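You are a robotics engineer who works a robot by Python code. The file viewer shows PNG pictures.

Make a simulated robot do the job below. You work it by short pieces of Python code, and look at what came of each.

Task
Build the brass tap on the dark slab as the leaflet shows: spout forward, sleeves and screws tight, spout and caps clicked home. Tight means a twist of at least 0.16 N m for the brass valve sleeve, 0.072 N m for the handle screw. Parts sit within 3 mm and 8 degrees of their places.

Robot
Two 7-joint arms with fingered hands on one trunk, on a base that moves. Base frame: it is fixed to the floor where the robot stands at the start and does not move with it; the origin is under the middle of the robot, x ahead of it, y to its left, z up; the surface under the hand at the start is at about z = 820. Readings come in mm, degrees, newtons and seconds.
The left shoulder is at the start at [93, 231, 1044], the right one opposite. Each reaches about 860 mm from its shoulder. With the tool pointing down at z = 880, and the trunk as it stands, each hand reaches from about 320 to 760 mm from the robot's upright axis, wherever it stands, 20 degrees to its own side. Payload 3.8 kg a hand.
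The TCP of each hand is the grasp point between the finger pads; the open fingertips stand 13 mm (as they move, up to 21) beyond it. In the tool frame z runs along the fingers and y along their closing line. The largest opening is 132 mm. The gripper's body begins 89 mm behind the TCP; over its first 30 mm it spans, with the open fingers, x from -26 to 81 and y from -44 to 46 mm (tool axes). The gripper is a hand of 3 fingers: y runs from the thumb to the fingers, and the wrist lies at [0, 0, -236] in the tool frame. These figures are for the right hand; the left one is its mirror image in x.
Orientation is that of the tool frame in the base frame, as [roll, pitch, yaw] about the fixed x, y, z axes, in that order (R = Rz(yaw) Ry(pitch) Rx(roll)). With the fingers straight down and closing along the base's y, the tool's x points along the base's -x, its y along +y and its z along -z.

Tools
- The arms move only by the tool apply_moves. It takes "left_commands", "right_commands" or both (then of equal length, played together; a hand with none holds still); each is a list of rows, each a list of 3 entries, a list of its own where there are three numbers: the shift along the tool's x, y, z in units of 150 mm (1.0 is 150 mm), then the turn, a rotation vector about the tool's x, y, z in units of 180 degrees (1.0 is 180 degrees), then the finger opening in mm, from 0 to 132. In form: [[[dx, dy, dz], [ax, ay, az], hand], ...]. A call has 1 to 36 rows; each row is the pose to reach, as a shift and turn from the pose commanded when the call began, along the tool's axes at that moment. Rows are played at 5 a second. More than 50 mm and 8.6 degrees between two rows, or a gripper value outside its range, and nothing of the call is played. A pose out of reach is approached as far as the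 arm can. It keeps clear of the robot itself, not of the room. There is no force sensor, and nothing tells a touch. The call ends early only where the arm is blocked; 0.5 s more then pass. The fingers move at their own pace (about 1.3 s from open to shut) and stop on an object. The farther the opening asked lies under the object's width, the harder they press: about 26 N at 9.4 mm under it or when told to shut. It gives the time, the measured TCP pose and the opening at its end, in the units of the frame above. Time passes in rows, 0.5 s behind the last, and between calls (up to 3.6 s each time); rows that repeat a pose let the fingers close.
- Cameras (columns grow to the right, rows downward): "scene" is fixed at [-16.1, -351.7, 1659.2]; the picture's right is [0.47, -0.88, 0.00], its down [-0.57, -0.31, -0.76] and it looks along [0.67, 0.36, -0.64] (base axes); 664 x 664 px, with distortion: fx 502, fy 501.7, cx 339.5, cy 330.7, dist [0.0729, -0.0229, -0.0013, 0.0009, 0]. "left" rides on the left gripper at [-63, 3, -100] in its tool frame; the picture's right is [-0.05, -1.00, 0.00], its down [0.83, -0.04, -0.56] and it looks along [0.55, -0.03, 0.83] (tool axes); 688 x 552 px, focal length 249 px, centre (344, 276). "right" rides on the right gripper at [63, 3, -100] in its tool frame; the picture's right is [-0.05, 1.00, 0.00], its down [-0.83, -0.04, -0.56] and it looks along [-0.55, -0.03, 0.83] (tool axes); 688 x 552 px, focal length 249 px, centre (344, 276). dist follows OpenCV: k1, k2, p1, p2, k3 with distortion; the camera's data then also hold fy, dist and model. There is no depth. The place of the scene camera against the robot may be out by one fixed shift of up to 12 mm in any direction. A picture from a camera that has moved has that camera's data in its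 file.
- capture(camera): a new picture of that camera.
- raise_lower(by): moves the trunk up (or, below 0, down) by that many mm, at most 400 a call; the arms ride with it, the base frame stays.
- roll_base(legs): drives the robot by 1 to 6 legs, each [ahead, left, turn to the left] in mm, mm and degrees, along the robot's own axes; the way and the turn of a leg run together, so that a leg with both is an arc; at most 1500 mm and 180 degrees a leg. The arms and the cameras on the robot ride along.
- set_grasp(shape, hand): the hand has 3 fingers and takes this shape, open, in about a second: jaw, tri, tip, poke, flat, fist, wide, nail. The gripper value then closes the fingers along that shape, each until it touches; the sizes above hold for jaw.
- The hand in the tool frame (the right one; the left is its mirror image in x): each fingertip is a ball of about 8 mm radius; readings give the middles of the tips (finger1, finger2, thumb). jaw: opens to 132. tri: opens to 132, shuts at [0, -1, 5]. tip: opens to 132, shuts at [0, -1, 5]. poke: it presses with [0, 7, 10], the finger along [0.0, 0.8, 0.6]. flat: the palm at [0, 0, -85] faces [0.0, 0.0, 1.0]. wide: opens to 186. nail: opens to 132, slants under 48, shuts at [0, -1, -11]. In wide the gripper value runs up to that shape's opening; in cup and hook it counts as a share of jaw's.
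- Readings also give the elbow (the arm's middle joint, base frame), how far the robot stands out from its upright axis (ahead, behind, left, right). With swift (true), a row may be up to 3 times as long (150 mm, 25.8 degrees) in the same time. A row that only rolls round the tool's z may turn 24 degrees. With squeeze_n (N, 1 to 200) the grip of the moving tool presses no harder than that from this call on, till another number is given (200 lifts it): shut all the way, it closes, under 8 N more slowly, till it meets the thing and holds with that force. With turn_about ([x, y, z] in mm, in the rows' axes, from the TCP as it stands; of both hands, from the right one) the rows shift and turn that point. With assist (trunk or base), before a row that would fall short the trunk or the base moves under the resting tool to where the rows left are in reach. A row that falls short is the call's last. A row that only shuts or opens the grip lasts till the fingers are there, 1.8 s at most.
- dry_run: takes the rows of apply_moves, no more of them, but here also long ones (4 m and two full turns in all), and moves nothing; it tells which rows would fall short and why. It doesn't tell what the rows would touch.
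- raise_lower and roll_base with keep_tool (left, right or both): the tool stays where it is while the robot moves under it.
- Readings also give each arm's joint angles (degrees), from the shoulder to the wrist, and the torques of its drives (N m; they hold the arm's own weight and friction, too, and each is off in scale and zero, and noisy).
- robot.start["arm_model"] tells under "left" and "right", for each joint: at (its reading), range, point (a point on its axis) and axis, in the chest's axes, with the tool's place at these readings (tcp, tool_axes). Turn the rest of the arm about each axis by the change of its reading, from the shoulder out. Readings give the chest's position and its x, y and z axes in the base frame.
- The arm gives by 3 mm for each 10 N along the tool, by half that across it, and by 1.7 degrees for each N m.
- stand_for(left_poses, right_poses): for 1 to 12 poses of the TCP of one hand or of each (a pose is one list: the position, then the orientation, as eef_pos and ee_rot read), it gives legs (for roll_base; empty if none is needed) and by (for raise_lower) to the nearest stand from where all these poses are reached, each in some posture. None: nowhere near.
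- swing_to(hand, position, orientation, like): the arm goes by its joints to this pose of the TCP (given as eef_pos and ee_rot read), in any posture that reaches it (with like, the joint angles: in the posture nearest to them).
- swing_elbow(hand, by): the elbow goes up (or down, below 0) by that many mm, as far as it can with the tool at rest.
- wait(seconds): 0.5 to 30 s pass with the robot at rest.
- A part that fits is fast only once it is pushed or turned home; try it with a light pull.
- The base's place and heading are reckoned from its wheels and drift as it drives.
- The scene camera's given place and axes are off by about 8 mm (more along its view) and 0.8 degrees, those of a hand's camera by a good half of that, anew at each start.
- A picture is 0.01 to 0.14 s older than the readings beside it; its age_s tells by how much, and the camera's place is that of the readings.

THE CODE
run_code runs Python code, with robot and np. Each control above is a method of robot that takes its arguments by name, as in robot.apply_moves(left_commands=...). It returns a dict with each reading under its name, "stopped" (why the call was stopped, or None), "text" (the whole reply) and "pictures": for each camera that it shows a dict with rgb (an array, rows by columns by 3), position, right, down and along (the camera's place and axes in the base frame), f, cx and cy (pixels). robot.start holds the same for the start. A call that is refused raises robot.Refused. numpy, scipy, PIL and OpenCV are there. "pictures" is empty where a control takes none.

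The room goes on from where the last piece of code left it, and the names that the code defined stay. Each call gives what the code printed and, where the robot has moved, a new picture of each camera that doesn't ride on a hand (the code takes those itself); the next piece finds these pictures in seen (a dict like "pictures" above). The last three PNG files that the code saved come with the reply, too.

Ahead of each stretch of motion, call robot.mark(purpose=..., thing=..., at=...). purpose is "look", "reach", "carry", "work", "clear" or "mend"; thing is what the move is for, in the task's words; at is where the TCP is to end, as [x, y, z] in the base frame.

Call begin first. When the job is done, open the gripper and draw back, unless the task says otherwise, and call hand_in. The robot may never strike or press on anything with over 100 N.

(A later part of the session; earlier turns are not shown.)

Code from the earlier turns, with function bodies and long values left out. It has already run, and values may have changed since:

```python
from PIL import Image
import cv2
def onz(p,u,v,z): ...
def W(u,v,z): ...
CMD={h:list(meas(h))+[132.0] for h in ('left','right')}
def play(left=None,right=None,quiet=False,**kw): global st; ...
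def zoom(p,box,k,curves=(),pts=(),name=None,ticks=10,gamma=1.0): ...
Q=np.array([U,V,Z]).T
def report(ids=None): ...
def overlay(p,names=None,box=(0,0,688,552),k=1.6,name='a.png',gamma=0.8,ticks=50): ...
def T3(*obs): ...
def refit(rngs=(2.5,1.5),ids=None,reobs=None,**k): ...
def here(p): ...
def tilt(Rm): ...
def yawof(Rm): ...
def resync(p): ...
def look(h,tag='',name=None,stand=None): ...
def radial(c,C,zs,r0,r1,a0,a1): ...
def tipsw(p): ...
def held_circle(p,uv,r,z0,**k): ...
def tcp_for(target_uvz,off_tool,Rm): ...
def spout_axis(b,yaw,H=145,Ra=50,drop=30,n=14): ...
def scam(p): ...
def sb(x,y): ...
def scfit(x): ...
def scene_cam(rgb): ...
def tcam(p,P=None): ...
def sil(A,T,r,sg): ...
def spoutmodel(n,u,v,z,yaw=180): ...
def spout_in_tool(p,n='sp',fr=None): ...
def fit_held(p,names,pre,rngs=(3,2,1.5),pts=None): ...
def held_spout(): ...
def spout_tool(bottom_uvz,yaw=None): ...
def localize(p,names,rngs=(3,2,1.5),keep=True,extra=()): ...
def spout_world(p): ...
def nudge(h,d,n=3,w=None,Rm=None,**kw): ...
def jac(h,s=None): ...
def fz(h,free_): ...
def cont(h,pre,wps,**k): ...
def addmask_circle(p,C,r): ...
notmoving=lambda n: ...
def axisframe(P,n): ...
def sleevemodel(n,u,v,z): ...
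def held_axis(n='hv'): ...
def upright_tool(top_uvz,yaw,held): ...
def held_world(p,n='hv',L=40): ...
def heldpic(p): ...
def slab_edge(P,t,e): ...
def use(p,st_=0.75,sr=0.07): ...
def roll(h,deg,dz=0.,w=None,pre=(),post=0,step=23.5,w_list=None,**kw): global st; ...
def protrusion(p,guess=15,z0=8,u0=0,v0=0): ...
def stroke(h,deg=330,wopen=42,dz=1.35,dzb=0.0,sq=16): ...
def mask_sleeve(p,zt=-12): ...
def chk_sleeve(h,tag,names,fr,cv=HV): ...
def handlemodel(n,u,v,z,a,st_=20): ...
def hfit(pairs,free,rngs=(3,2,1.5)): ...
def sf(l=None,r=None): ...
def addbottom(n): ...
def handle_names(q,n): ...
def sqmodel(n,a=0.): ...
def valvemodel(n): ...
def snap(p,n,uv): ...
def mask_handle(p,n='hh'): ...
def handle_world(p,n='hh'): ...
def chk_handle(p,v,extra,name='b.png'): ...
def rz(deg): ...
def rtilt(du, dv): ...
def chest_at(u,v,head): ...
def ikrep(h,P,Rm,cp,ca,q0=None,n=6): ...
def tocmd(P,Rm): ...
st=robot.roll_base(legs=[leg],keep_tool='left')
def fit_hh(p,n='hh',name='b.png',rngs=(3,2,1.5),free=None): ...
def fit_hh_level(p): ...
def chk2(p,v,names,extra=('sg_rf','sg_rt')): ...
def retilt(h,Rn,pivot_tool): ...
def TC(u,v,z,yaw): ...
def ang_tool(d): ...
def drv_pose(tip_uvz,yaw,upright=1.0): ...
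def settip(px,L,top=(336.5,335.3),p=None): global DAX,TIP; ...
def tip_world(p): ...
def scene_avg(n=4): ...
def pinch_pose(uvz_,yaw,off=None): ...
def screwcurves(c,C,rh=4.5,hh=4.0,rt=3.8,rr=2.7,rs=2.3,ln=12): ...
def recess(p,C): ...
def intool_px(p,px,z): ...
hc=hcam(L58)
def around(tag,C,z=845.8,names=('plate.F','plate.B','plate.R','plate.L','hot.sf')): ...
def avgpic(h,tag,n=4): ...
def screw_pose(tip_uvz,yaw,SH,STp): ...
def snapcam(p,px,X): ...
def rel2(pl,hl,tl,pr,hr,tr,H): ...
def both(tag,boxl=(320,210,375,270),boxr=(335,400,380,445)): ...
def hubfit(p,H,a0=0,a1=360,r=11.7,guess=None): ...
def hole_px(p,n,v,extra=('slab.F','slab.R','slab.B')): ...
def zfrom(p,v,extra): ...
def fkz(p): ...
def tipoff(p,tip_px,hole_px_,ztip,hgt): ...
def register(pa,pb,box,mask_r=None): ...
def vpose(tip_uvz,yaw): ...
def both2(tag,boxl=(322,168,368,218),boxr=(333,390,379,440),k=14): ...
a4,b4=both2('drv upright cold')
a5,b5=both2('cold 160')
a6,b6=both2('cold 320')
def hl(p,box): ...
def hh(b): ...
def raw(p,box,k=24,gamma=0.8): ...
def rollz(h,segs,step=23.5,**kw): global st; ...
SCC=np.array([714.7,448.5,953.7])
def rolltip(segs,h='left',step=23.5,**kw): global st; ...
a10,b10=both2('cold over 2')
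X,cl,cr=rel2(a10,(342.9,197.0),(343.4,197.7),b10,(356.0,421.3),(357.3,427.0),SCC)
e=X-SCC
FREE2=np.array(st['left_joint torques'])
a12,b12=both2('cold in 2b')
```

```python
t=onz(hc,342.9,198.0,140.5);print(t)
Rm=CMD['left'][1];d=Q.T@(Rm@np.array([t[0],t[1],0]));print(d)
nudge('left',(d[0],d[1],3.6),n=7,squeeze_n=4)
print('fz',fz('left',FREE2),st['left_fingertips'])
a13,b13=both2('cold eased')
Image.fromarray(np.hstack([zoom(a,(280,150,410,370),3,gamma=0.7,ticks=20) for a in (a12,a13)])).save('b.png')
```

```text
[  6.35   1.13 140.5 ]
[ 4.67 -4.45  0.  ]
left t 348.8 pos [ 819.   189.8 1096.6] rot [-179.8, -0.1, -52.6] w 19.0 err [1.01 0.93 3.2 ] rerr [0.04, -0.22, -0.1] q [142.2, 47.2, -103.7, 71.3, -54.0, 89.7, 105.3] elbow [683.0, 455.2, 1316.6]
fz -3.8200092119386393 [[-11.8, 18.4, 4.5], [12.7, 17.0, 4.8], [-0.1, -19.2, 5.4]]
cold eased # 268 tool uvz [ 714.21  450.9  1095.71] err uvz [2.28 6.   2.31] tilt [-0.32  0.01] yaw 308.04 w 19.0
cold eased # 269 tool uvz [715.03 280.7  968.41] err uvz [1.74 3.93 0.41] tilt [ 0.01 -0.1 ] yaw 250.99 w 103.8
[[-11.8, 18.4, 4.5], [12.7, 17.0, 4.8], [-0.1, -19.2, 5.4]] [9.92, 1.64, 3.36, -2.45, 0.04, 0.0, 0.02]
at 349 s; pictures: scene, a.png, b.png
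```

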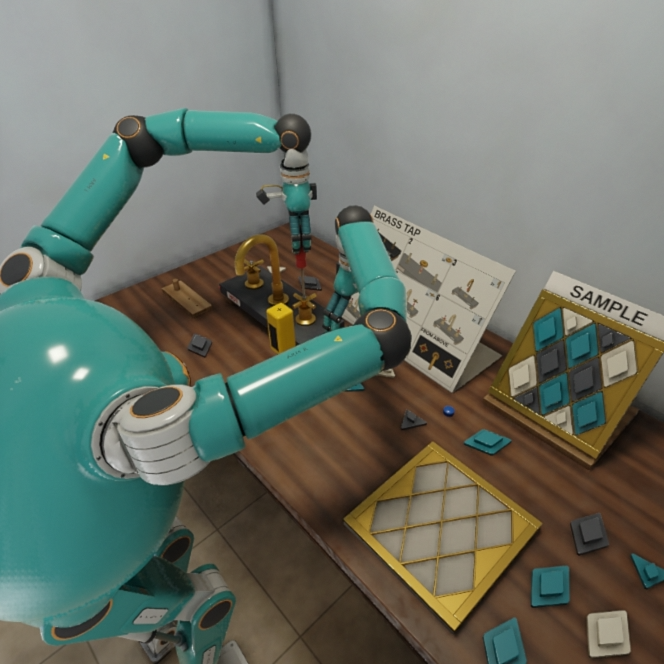

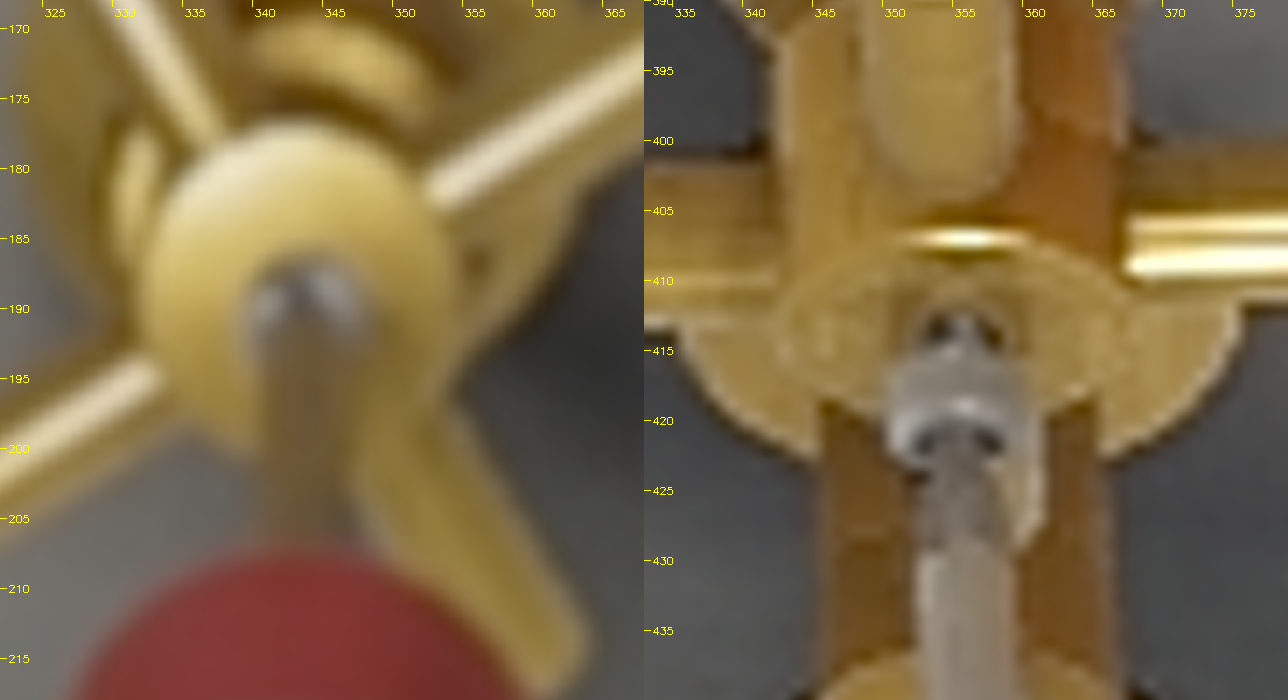

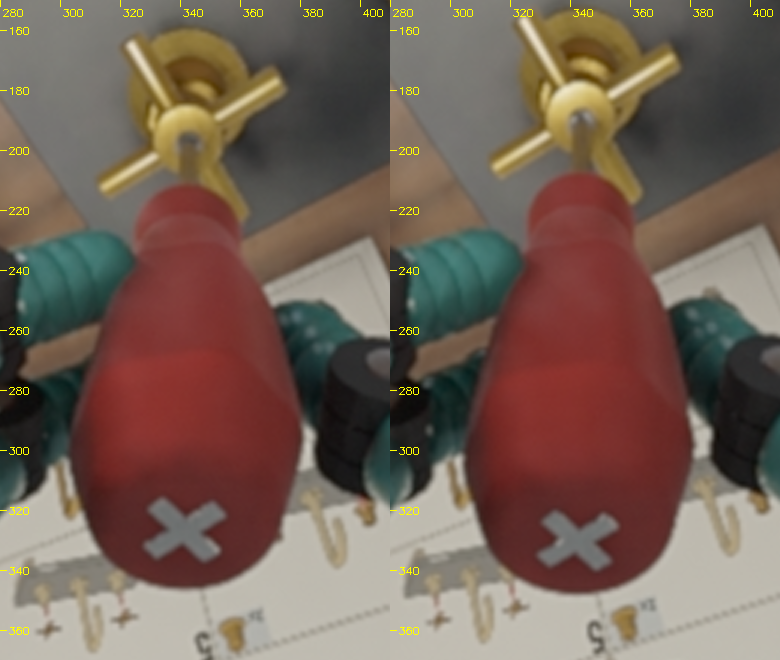

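```python
rollz('left',[(0,2.0,3),(270,0.6,0)],squeeze_n=200)
print('fz',fz('left',FREE2))
a14,b14=both2('cold 590')
Image.fromarray(np.hstack([raw(b,(348,409,363,434),20) for b in (b4,b6,b13,b14)])).save('b.png')
```

```text
left t 352.4 pos [ 819.3  188.1 1096.3] rot [179.9, 0.4, 37.9] w 20.2 err [ 1.31 -0.77  5.5 ] rerr [-0.32, 0.26, 0.4] q [125.3, 46.5, -72.0, 70.9, -74.4, 104.9, -157.1] elbow [717.0, 458.1, 1244.6]
   torques [9.68, 2.18, 3.22, -1.01, -0.04, 0.17, 0.04] tips [[-11.8, 18.4, 4.5], [12.6, 15.0, 3.6], [0.1, -17.4, 2.6]]
fz -4.331209596551671
cold 590 # 270 tool uvz [ 712.39  448.75 1093.67] err uvz [0.45 3.85 2.87] tilt [0.13 0.39] yaw 38.29 w 20.2
cold 590 # 271 tool uvz [714.77 280.7  968.82] err uvz [1.48 3.93 0.82] tilt [-0.03 -0.1 ] yaw 251.0 w 103.8
[[-11.8, 18.4, 4.5], [12.6, 15.0, 3.6], [0.1, -17.4, 2.6]] [9.68, 2.18, 3.22, -1.01, -0.04, 0.17, 0.04]
at 352 s; pictures: scene, a.png, b.png
```

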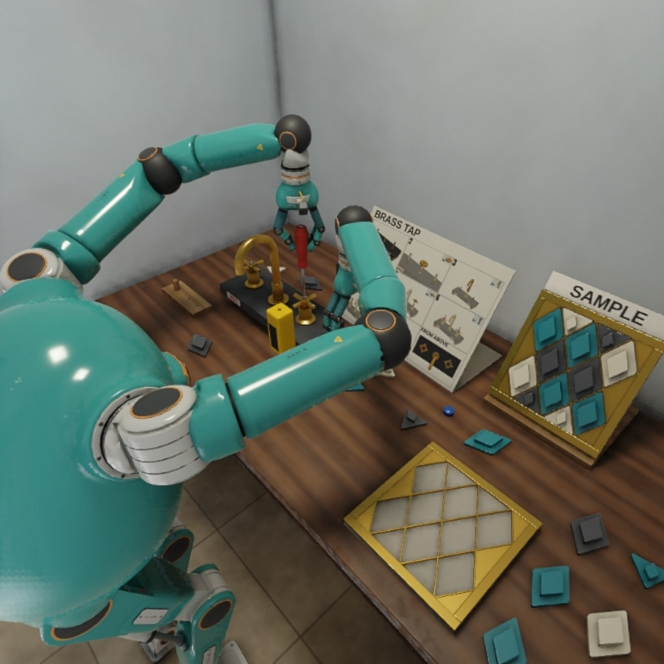

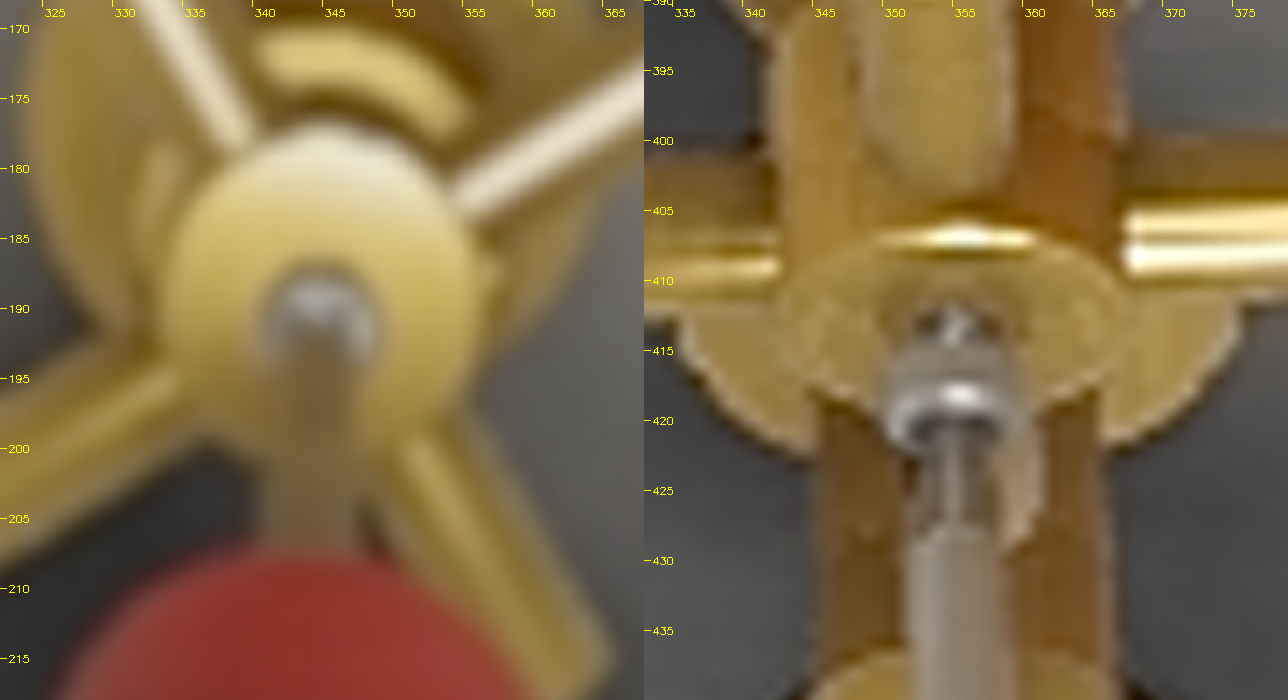

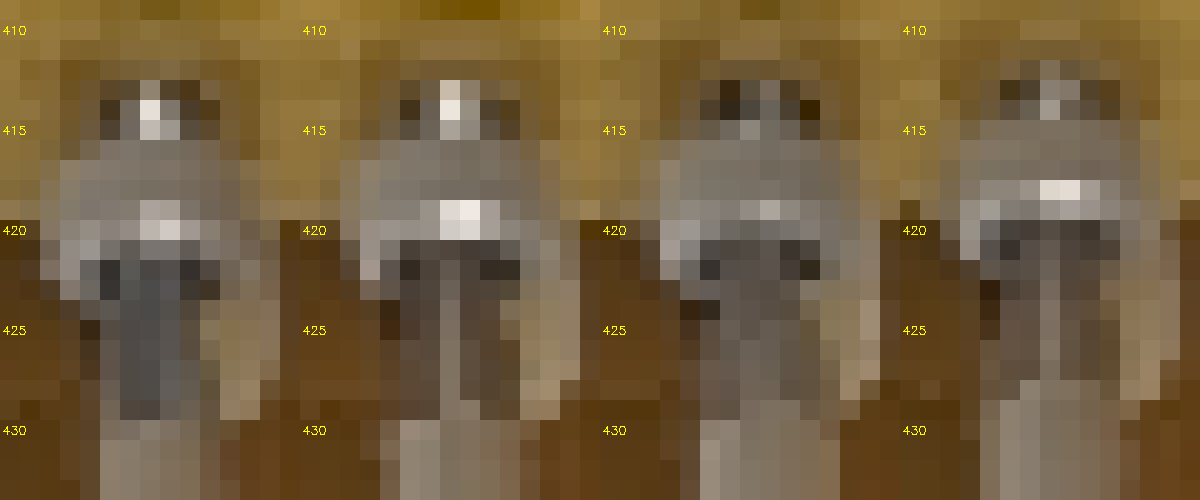

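```python
rollz('left',[(0,-9.5,3),(-270,0,0)])
FREE2=np.array(st['left_joint torques'])
a15,b15=both2('cold back 2')
```

```text
left t 355.9 pos [ 817.   189.  1099.7] rot [-179.8, -0.1, -52.3] w 20.1 err [-0.99  0.13 -0.6 ] rerr [0.04, -0.22, 0.2] q [141.5, 47.1, -101.9, 70.9, -55.0, 91.0, 106.0] elbow [684.1, 454.1, 1317.1]
   torques [12.15, 2.08, 4.67, -2.92, -0.02, -0.01, 0.01] tips [[-11.8, 18.4, 4.5], [12.6, 15.0, 3.6], [-0.5, -16.3, 4.2]]
cold back 2 # 272 tool uvz [ 712.72  449.61 1100.03] err uvz [ 0.79  4.71 -0.27] tilt [-0.08 -0.25] yaw 308.17 w 20.1
cold back 2 # 273 tool uvz [715.28 280.7  968.2 ] err uvz [2.   3.93 0.2 ] tilt [ 0.04 -0.1 ] yaw 251.0 w 103.8
[[-11.8, 18.4, 4.5], [12.6, 15.0, 3.6], [-0.5, -16.3, 4.2]] [12.15, 2.08, 4.67, -2.92, -0.02, -0.01, 0.01]
at 356 s; pictures: scene, a.png
```

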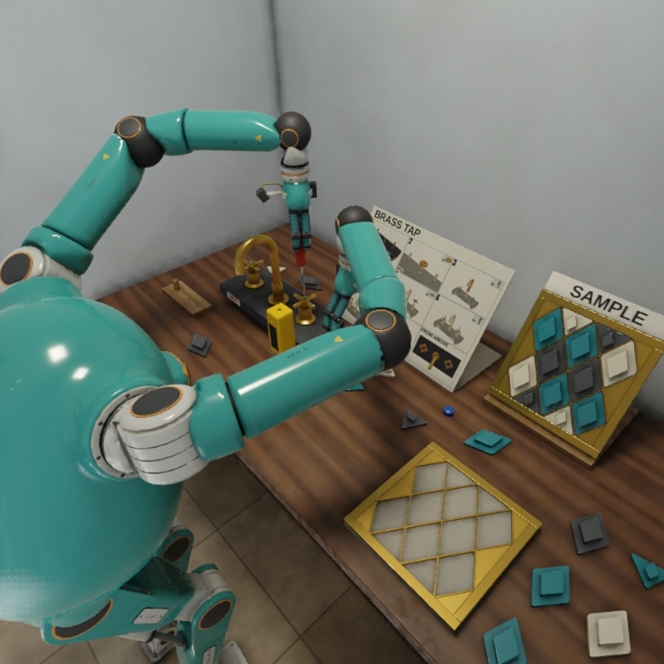

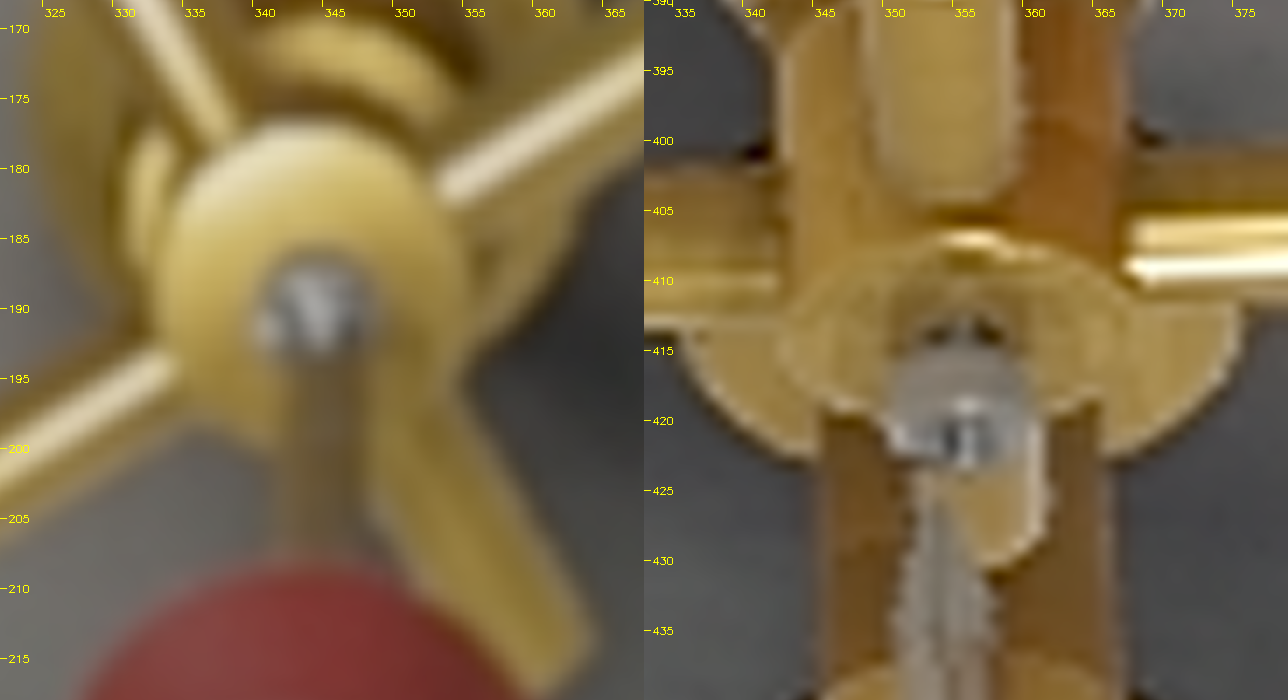

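```python
SCC=np.array([714.7,448.5,953.2])
X,cl,cr=rel2(a15,(344.6,190.2),(345.3,193.6),b15,(355.8,420.9),(353.8,424.5),SCC)
e=X-SCC
nudge('left',(-0.85*e[0],-0.85*e[1],-2.0),n=5)
a16,b16=both2('cold at 3')
```

```text
shifts [ 1.2  -1.66  0.48] [0.73 0.48 0.98] tip-hole [ 2.14 -0.63  3.37] miss [0.3, 0.3]
left t 357.0 pos [ 816.4  189.7 1098.8] rot [-179.8, 0.0, -52.5] w 20.0 err [-0.05 -0.27  0.5 ] rerr [0.12, -0.16, 0.0] q [141.4, 47.4, -101.8, 71.6, -55.1, 90.7, 106.1] elbow [684.9, 459.9, 1317.5]
cold at 3 # 274 tool uvz [ 709.89  449.27 1098.78] err uvz [-0.23  3.84  0.48] tilt [-0.14 -0.28] yaw 307.92 w 20.0
cold at 3 # 275 tool uvz [716.1  281.   969.32] err uvz [2.82 4.22 1.32] tilt [ 0.01 -0.11] yaw 250.99 w 103.8
[[-11.8, 18.4, 4.5], [12.6, 15.0, 3.6], [-0.5, -16.3, 4.2]] [11.68, 2.04, 4.54, -2.98, 0.0, -0.02, 0.07]
at 357 s; pictures: scene, a.png
```

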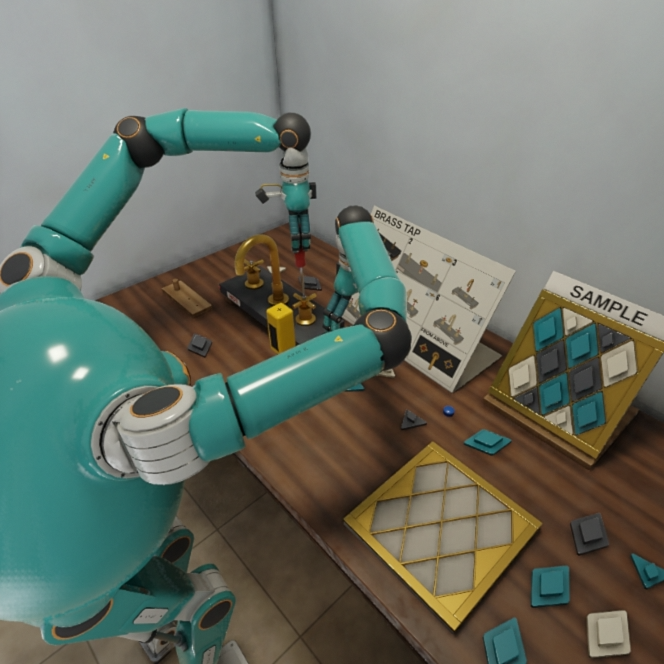

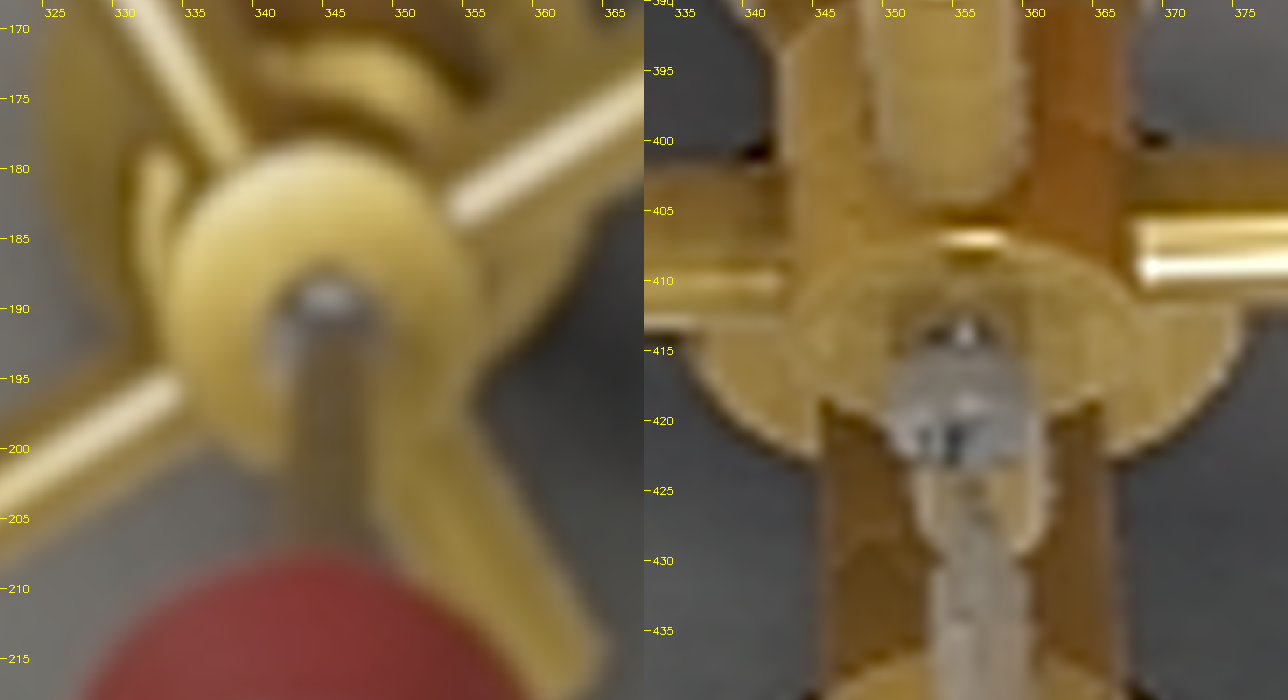

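```python
FREE2=np.array(st['left_joint torques'])
rollz('left',[(0,8.3,5)])
print('fz',fz('left',FREE2))
a17,b17=both2('cold in 3')
```

```text
left t 358.3 pos [ 816.5  189.4 1094.8] rot [-179.8, -0.3, -52.6] w 20.0 err [ 0.05 -0.57  4.8 ] rerr [-0.12, -0.34, -0.09] q [141.0, 47.5, -101.8, 72.0, -55.4, 90.0, 106.3] elbow [688.3, 456.0, 1314.5]
   torques [9.04, 1.27, 2.61, -1.81, -0.06, 0.05, -0.06] tips [[-11.8, 18.4, 4.5], [12.6, 15.0, 3.6], [0.0, -16.4, 2.3]]
fz -5.83676197533931
cold in 3 # 276 tool uvz [ 710.27  449.48 1094.12] err uvz [0.16 4.05 4.12] tilt [-0.43  0.02] yaw 307.97 w 20.0
cold in 3 # 277 tool uvz [715.59 280.93 969.13] err uvz [2.31 4.16 1.13] tilt [ 0.01 -0.12] yaw 251.0 w 103.8
[[-11.8, 18.4, 4.5], [12.6, 15.0, 3.6], [0.0, -16.4, 2.3]] [9.04, 1.27, 2.61, -1.81, -0.06, 0.05, -0.06]
at 358 s; pictures: scene, a.png
```

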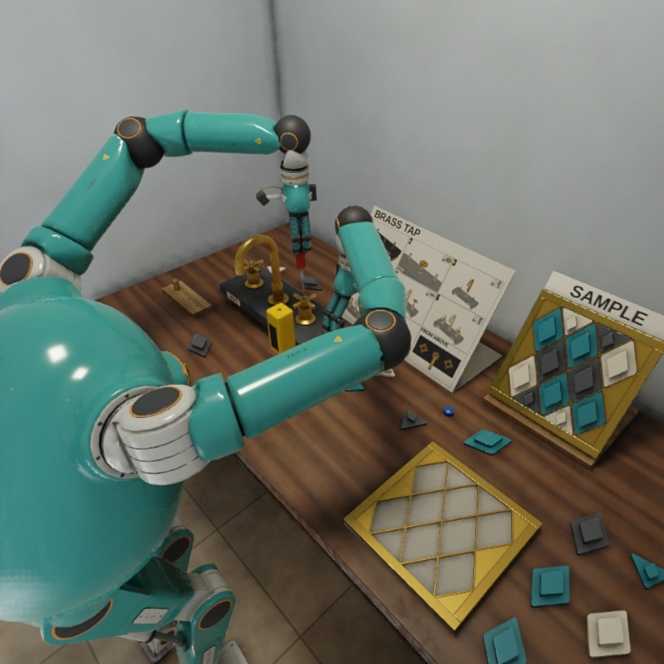

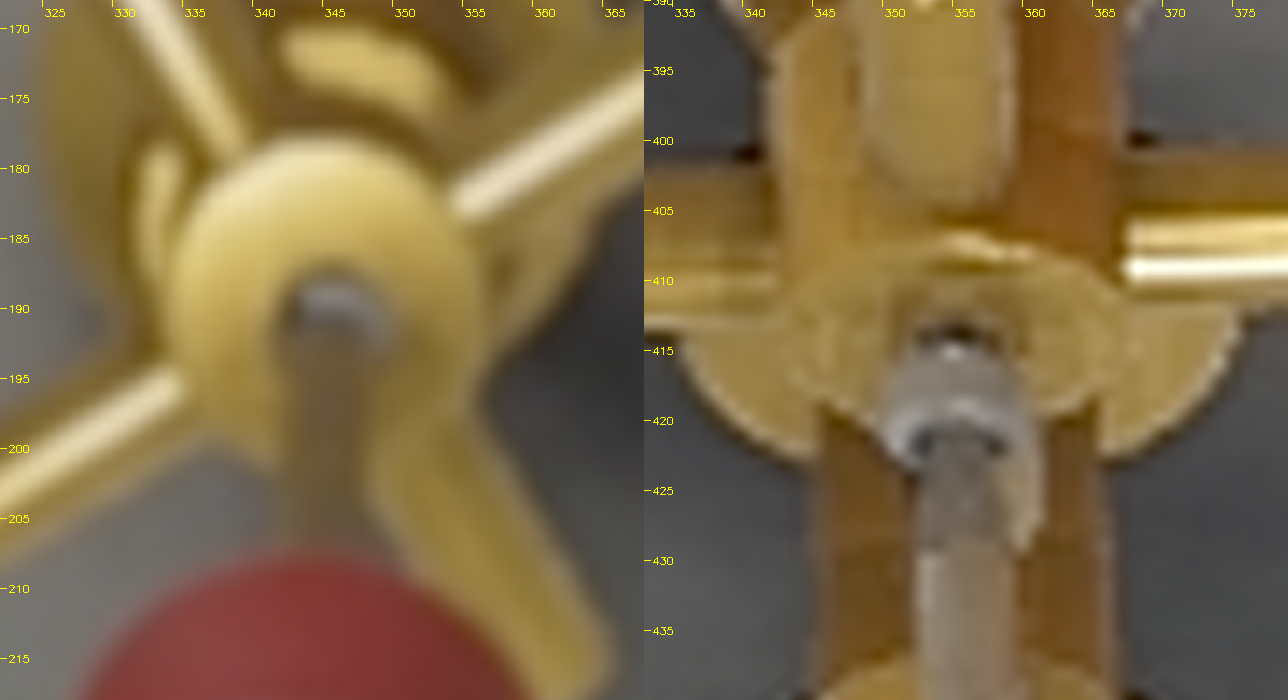

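```python
rollz('left',[(270,0.6,0)])
print('fz',fz('left',FREE2))
a18,b18=both2('cold 860')
def gimg(p): return np.asarray(p['rgb']).astype(np.float32)
def regshift(pa,pb,box,chan,rng=4):
    x0,y0,x1,y1=box;k=10
    def g(p):
        a=gimg(p)[y0-rng-2:y1+rng+2,x0-rng-2:x1+rng+2];f=chan(a);return cv2.resize(cv2.GaussianBlur(f,(0,0),0.7),None,fx=k,fy=k,interpolation=cv2.INTER_CUBIC)
    A=g(pa)[(rng+2)*k:-(rng+2)*k,(rng+2)*k:-(rng+2)*k];B=g(pb)[2*k:-2*k,2*k:-2*k]
    r=cv2.matchTemplate(B,A,cv2.TM_CCOEFF_NORMED);_,mx,_,loc=cv2.minMaxLoc(r);return np.array(loc)/k-rng,round(mx,2)
lum=lambda a:a.mean(2)
sat=lambda a:(a[...,0]-a[...,2])/(a.sum(2)+10)
for b in (b4,b5,b6,b12,b13,b14,b17,b18):
    s0,m0=regshift(b4,b,(314,396,398,412),sat);s1,m1=regshift(b4,b,(350,417,361,424),lum);s2,m2=regshift(b4,b,(346,411,365,420),sat)
    print(b['tag'],s0,m0,s1,m1,s2,m2,'rel',round(s1[1]-s0[1],1),round(s2[1]-s0[1],1))
Image.fromarray(np.hstack([raw(b,(348,409,363,434),20) for b in (b4,b6,b14,b18)])).save('b.png')
```

```text
left t 361.2 pos [ 815.2  189.5 1094.8] rot [179.5, 0.0, 37.8] w 20.0 err [-1.25 -0.47  5.4 ] rerr [-0.4, -0.31, 0.3] q [124.8, 47.1, -71.6, 72.7, -74.8, 104.5, -156.2] elbow [717.8, 460.4, 1244.7]
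   torques [9.46, 2.06, 3.47, -0.8, 0.01, 0.21, 0.03] tips [[-11.6, 18.2, 5.1], [12.6, 15.0, 3.6], [-0.4, -17.3, 3.9]]
fz -4.39718528438117
cold 860 # 278 tool uvz [ 710.82  448.59 1094.97] err uvz [0.7  3.17 5.57] tilt [-0.6   0.17] yaw 38.23 w 20.0
cold 860 # 279 tool uvz [715.68 280.85 969.63] err uvz [2.4  4.07 1.63] tilt [-0.02 -0.12] yaw 251.0 w 103.8
[[-11.6, 18.2, 5.1], [12.6, 15.0, 3.6], [-0.4, -17.3, 3.9]] [9.46, 2.06, 3.47, -0.8, 0.01, 0.21, 0.03]
drv upright cold [0. 0.] 1.0 [0. 0.] 1.0 [0. 0.] 1.0 rel 0.0 0.0
cold 160 [ 0.  -0.3] 0.99 [ 0.  -0.3] 0.96 [ 0.1 -0.2] 1.0 rel 0.0 0.1
cold 320 [0.1 0. ] 1.0 [ 0.  -0.4] 0.97 [0.1 0. ] 0.99 rel -0.4 0.0
cold in 2b [0.2 0. ] 1.0 [ 0.  -0.6] 0.9 [0.1 0. ] 0.98 rel -0.6 0.0
cold eased [ 0.3 -0.2] 1.0 [ 0.1 -0.9] 0.89 [ 0.2 -0.2] 0.99 rel -0.7 0.0
cold 590 [ 0.  -0.7] 0.99 [ 0.  -1.6] 0.96 [ 0.1 -0.8] 0.99 rel -0.9 -0.1
cold in 3 [0.1 0.2] 1.0 [-0.1 -0.8] 0.88 [0.  0.5] 0.96 rel -1.0 0.3
cold 860 [ 0.2 -0.3] 0.99 [ 0.2 -1.5] 0.94 [ 0.1 -0.4] 0.98 rel -1.2 -0.1
at 361 s; pictures: scene, a.png, b.png
```

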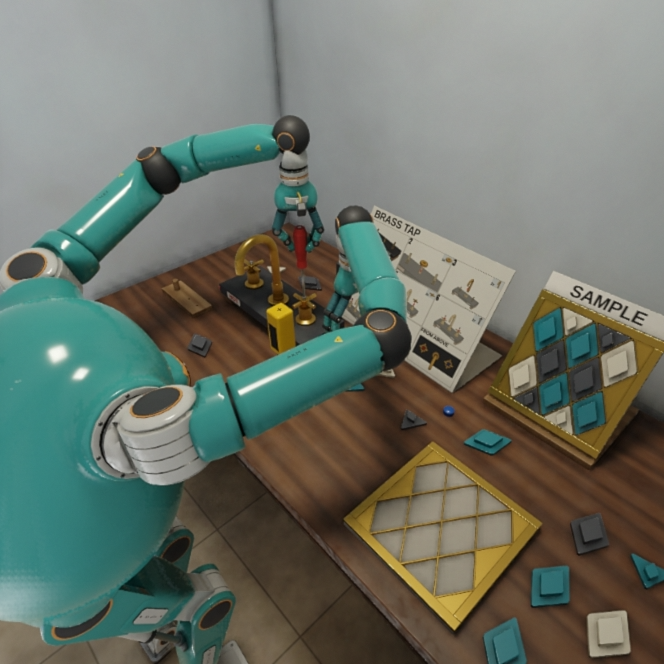

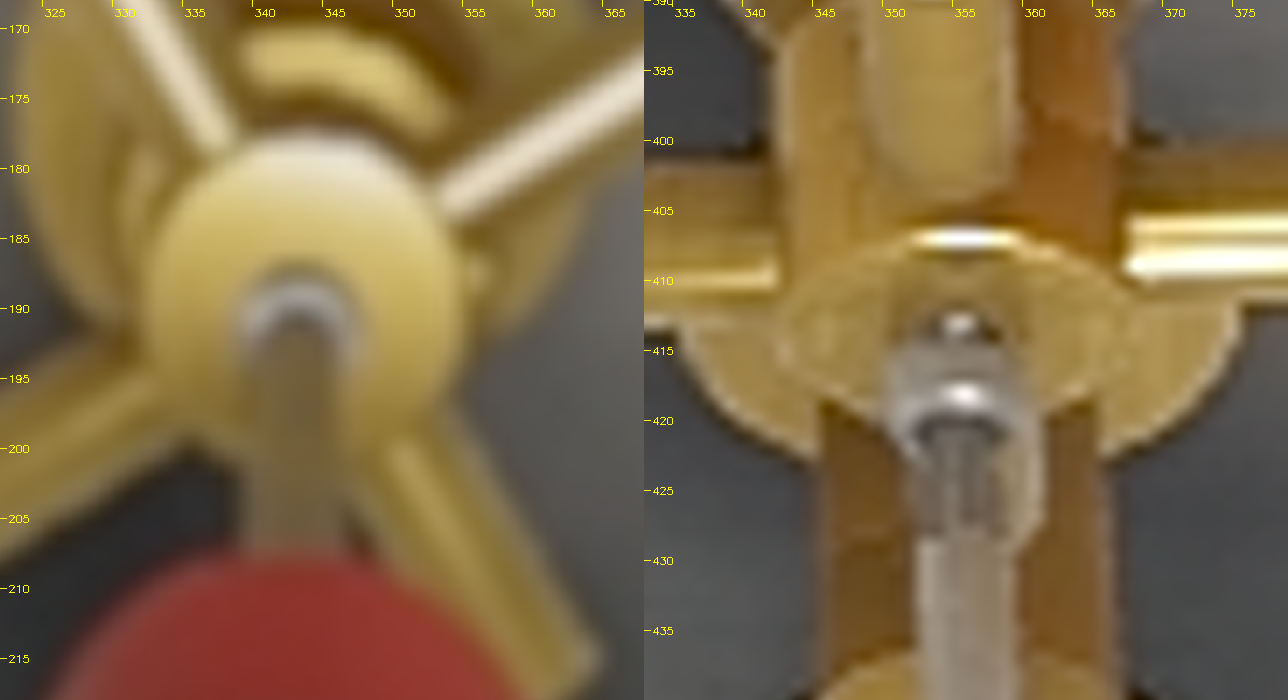

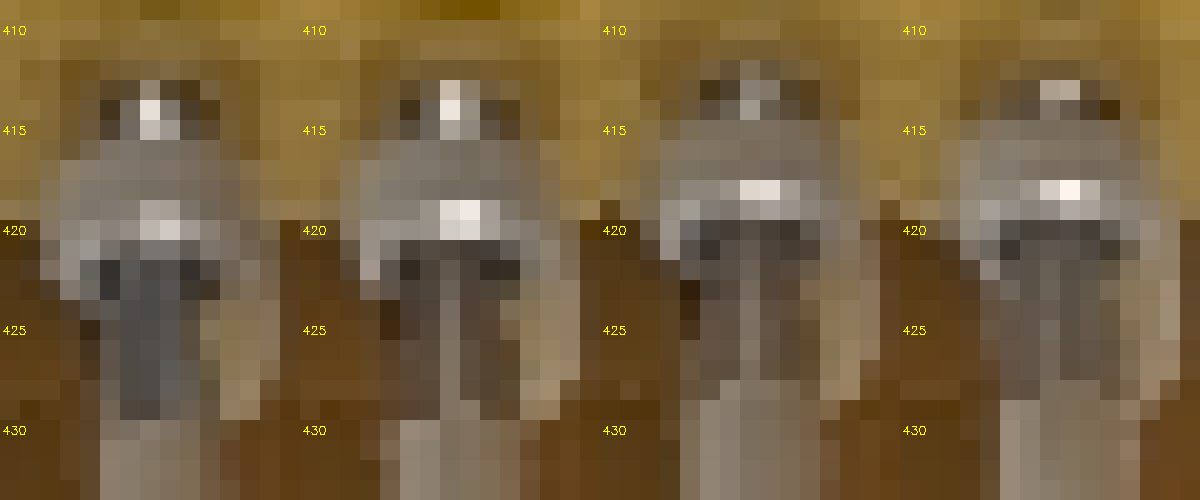

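```python
def back(tag,lift=10.5,down=1.8):
    global FREE2
    rollz('left',[(0,-lift,3),(-180,0,9),(-90,down,0)]) if False else rollz('left',[(0,-lift,3),(-270,down,0)])
    FREE2=np.array(st['left_joint torques']);return both2(tag)
a19,b19=back('cold back 3',10.5,1.5)
```

```text
left t 364.9 pos [ 818.   188.1 1098. ] rot [-179.9, -0.2, -52.5] w 20.2 err [ 1.55 -1.87 -0.4 ] rerr [-0.1, -0.2, 0.0] q [142.4, 47.4, -103.0, 71.3, -54.1, 90.3, 105.7] elbow [683.9, 457.0, 1316.2]
   torques [12.01, 2.14, 4.22, -3.26, 0.01, 0.13, 0.03] tips [[-11.6, 18.2, 5.1], [12.6, 15.0, 3.6], [-0.4, -17.3, 3.9]]
cold back 3 # 280 tool uvz [ 711.59  450.15 1098.5 ] err uvz [1.47 4.72 0.1 ] tilt [-0.13 -0.03] yaw 308.01 w 20.2
cold back 3 # 281 tool uvz [715.97 281.13 969.61] err uvz [2.69 4.36 1.61] tilt [-0.01 -0.1 ] yaw 250.99 w 103.8
[[-11.6, 18.2, 5.1], [12.6, 15.0, 3.6], [-0.4, -17.3, 3.9]] [12.01, 2.14, 4.22, -3.26, 0.01, 0.13, 0.03]
at 365 s; pictures: scene, a.png
```

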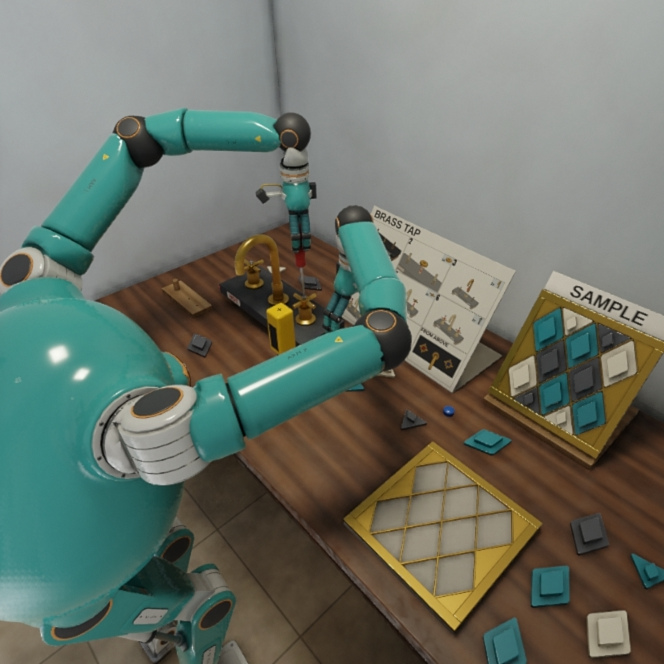

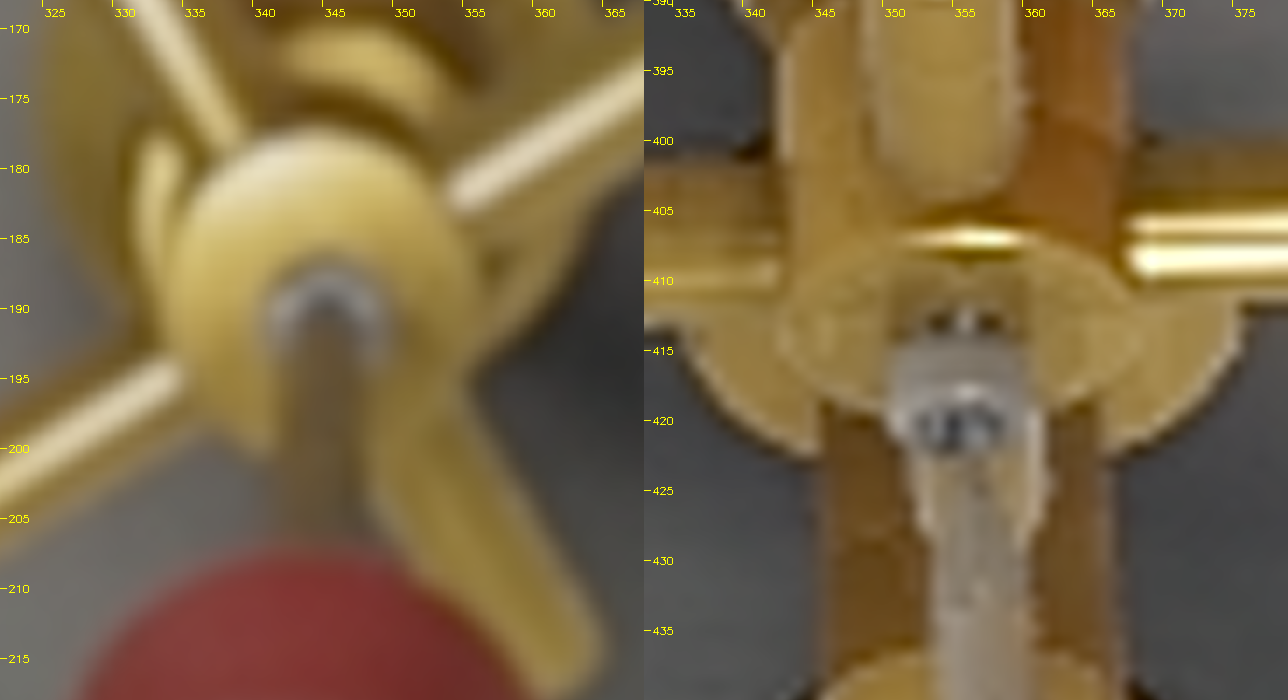

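```python
def rel(b):
    s0,m0=regshift(b4,b,(314,396,398,412),sat);s1,m1=regshift(b4,b,(350,417,361,424),lum,6);return round(s1[1]-s0[1],1),m1,s0
def stroke(tag,press=9.0,deg=270,dz=0.4):
    rollz('left',[(0,press,5),(deg,dz,0)])
    print('fz',fz('left',FREE2));a,b=both2(tag);print('head sunk px',rel(b));return a,b
a20,b20=stroke('cold 1130')
```

```text
left t 368.8 pos [ 816.6  188.7 1094.1] rot [179.4, -0.2, 37.9] w 20.2 err [ 0.15 -1.27  5.1 ] rerr [-0.35, -0.53, 0.4] q [126.0, 47.2, -72.8, 72.4, -74.0, 104.2, -156.4] elbow [717.3, 460.6, 1248.6]
   torques [9.17, 1.72, 3.34, -1.07, -0.07, 0.2, 0.01] tips [[-11.6, 18.2, 5.1], [12.6, 15.0, 3.6], [-0.4, -17.3, 3.9]]
fz -5.327753851925677
cold 1130 # 282 tool uvz [ 710.71  448.89 1092.7 ] err uvz [0.6  3.46 3.7 ] tilt [-0.38  0.11] yaw 38.32 w 20.2
cold 1130 # 283 tool uvz [715.65 281.68 969.71] err uvz [2.36 4.91 1.71] tilt [-0.04 -0.  ] yaw 251.0 w 103.8
[[-11.6, 18.2, 5.1], [12.6, 15.0, 3.6], [-0.4, -17.3, 3.9]] [9.17, 1.72, 3.34, -1.07, -0.07, 0.2, 0.01]
head sunk px (-1.8, 0.91, array([ 0. , -0.3]))
at 369 s; pictures: scene, a.png
```

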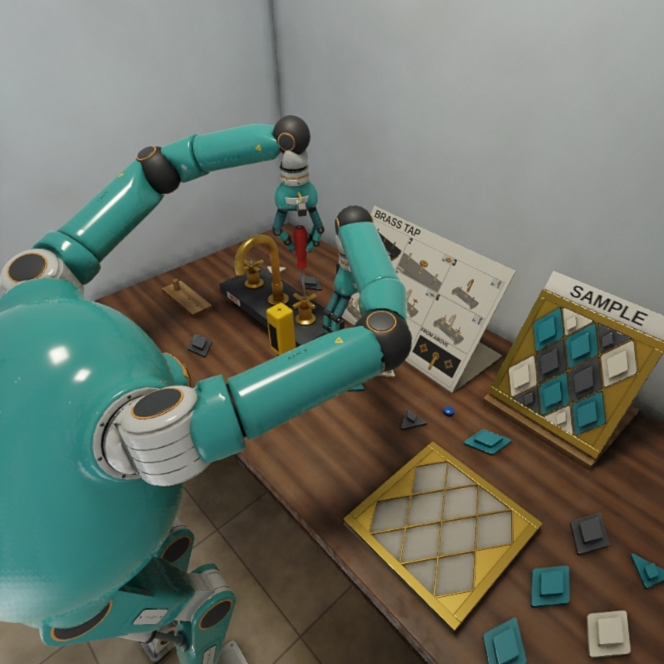

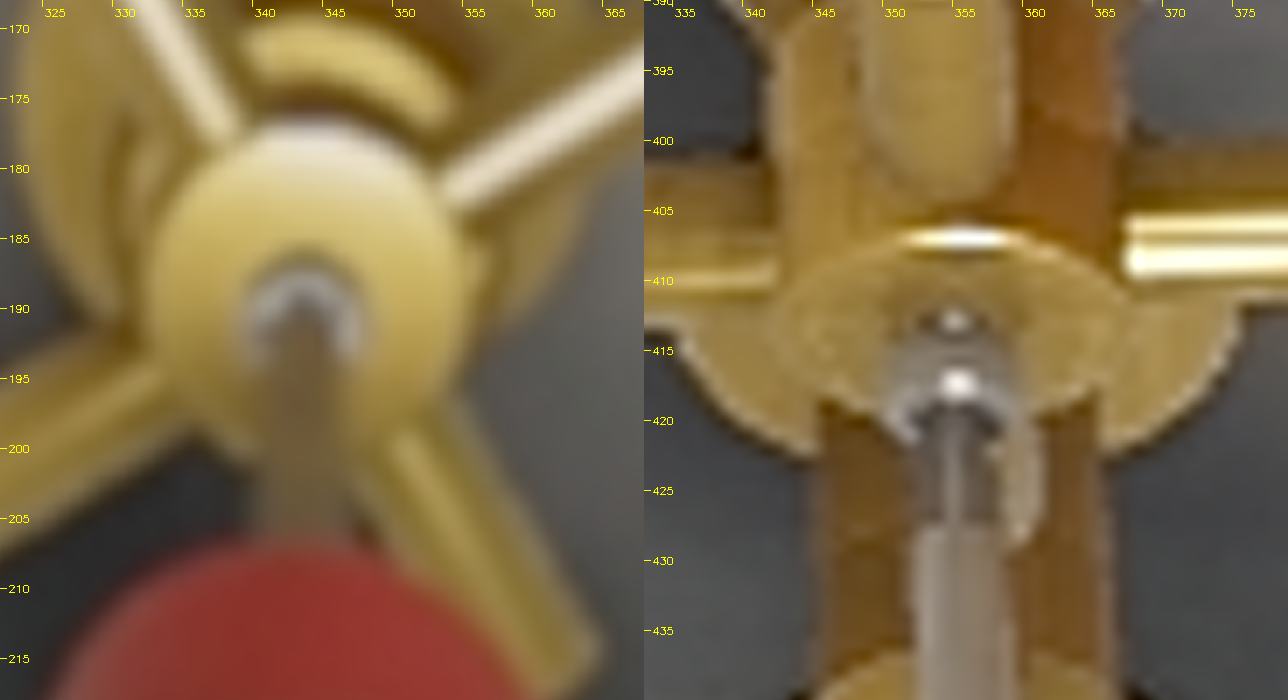

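```python
a21,b21=back('cold back 4',10.5,1.5)
```

```text
left t 372.5 pos [ 818.3  189.2 1098.3] rot [-179.9, 0.2, -52.4] w 20.2 err [ 1.85 -0.77  0.3 ] rerr [0.22, 0.04, 0.1] q [142.4, 47.3, -103.4, 71.4, -54.0, 90.2, 105.6] elbow [683.9, 453.4, 1317.2]
   torques [12.37, 2.67, 4.5, -3.23, 0.07, 0.11, -0.03] tips [[-11.6, 18.2, 5.1], [12.6, 15.0, 3.6], [-0.4, -17.3, 3.9]]
cold back 4 # 284 tool uvz [ 711.9   450.38 1097.38] err uvz [ 1.79  4.96 -0.62] tilt [-0.06 -0.15] yaw 308.13 w 20.2
cold back 4 # 285 tool uvz [716.04 281.6  969.29] err uvz [2.75 4.83 1.29] tilt [-0.    0.01] yaw 250.99 w 103.8
[[-11.6, 18.2, 5.1], [12.6, 15.0, 3.6], [-0.4, -17.3, 3.9]] [12.37, 2.67, 4.5, -3.23, 0.07, 0.11, -0.03]
at 372 s; pictures: scene, a.png
```

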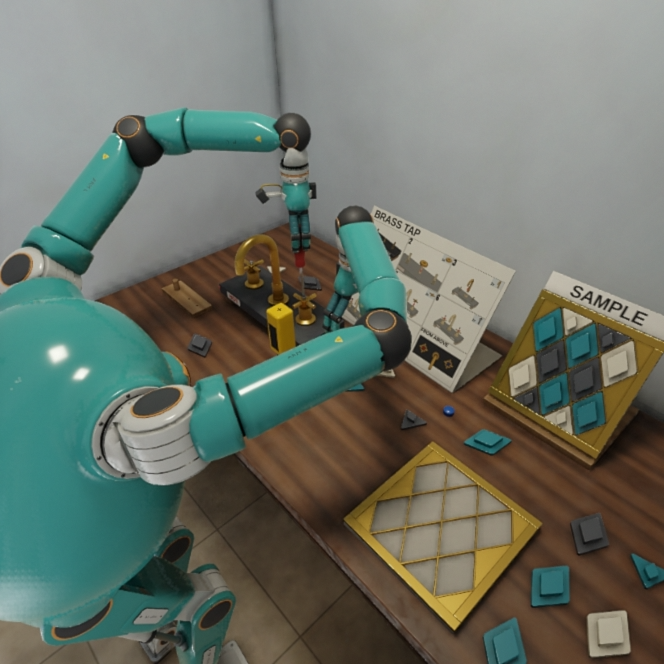

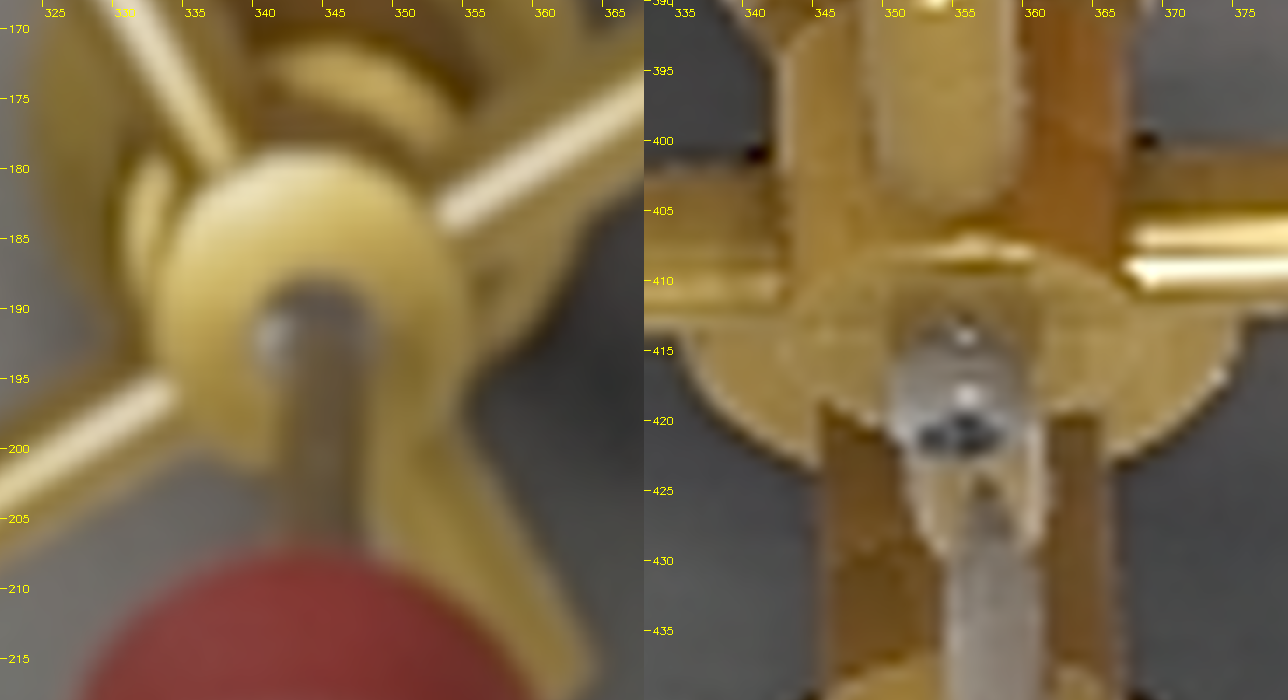

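```python
def seat(tag,du,dv,press=9.0,**kw):
    P,Rm,w=CMD['left'];f=[0.6,1,1,1,1,1,1];z=[0,0.04,0.15,0.35,0.62,0.88,1]
    play(left=[(P+W(du*a,dv*a,-press*b),Rm,w) for a,b in zip(f,z)],**kw)
    print('fz',fz('left',FREE2));a,b=both2(tag);print('head sunk px',rel(b));return a,b
a22,b22=seat('cold in 5',1.0,-0.8)
```

```text
left t 374.2 pos [ 817.6  188.5 1094.5] rot [-179.7, -0.1, -52.6] w 20.2 err [ 0.47 -0.39  5.5 ] rerr [0.1, -0.3, -0.1] q [141.9, 47.2, -103.3, 71.6, -54.3, 89.5, 105.6] elbow [684.2, 457.2, 1312.2]
fz -7.277858077444939
cold in 5 # 286 tool uvz [ 712.1   449.1  1093.11] err uvz [0.98 4.47 4.11] tilt [-0.13 -0.02] yaw 307.81 w 20.2
cold in 5 # 287 tool uvz [715.61 281.67 969.2 ] err uvz [2.33 4.9  1.2 ] tilt [-0.02  0.  ] yaw 251.0 w 103.8
[[-11.6, 18.2, 5.1], [12.6, 15.0, 3.6], [-0.4, -17.3, 3.9]] [8.95, 1.46, 2.79, -1.37, 0.06, 0.03, 0.06]
head sunk px (-1.7, 0.83, array([0.1, 0.3]))
at 374 s; pictures: scene, a.png
```

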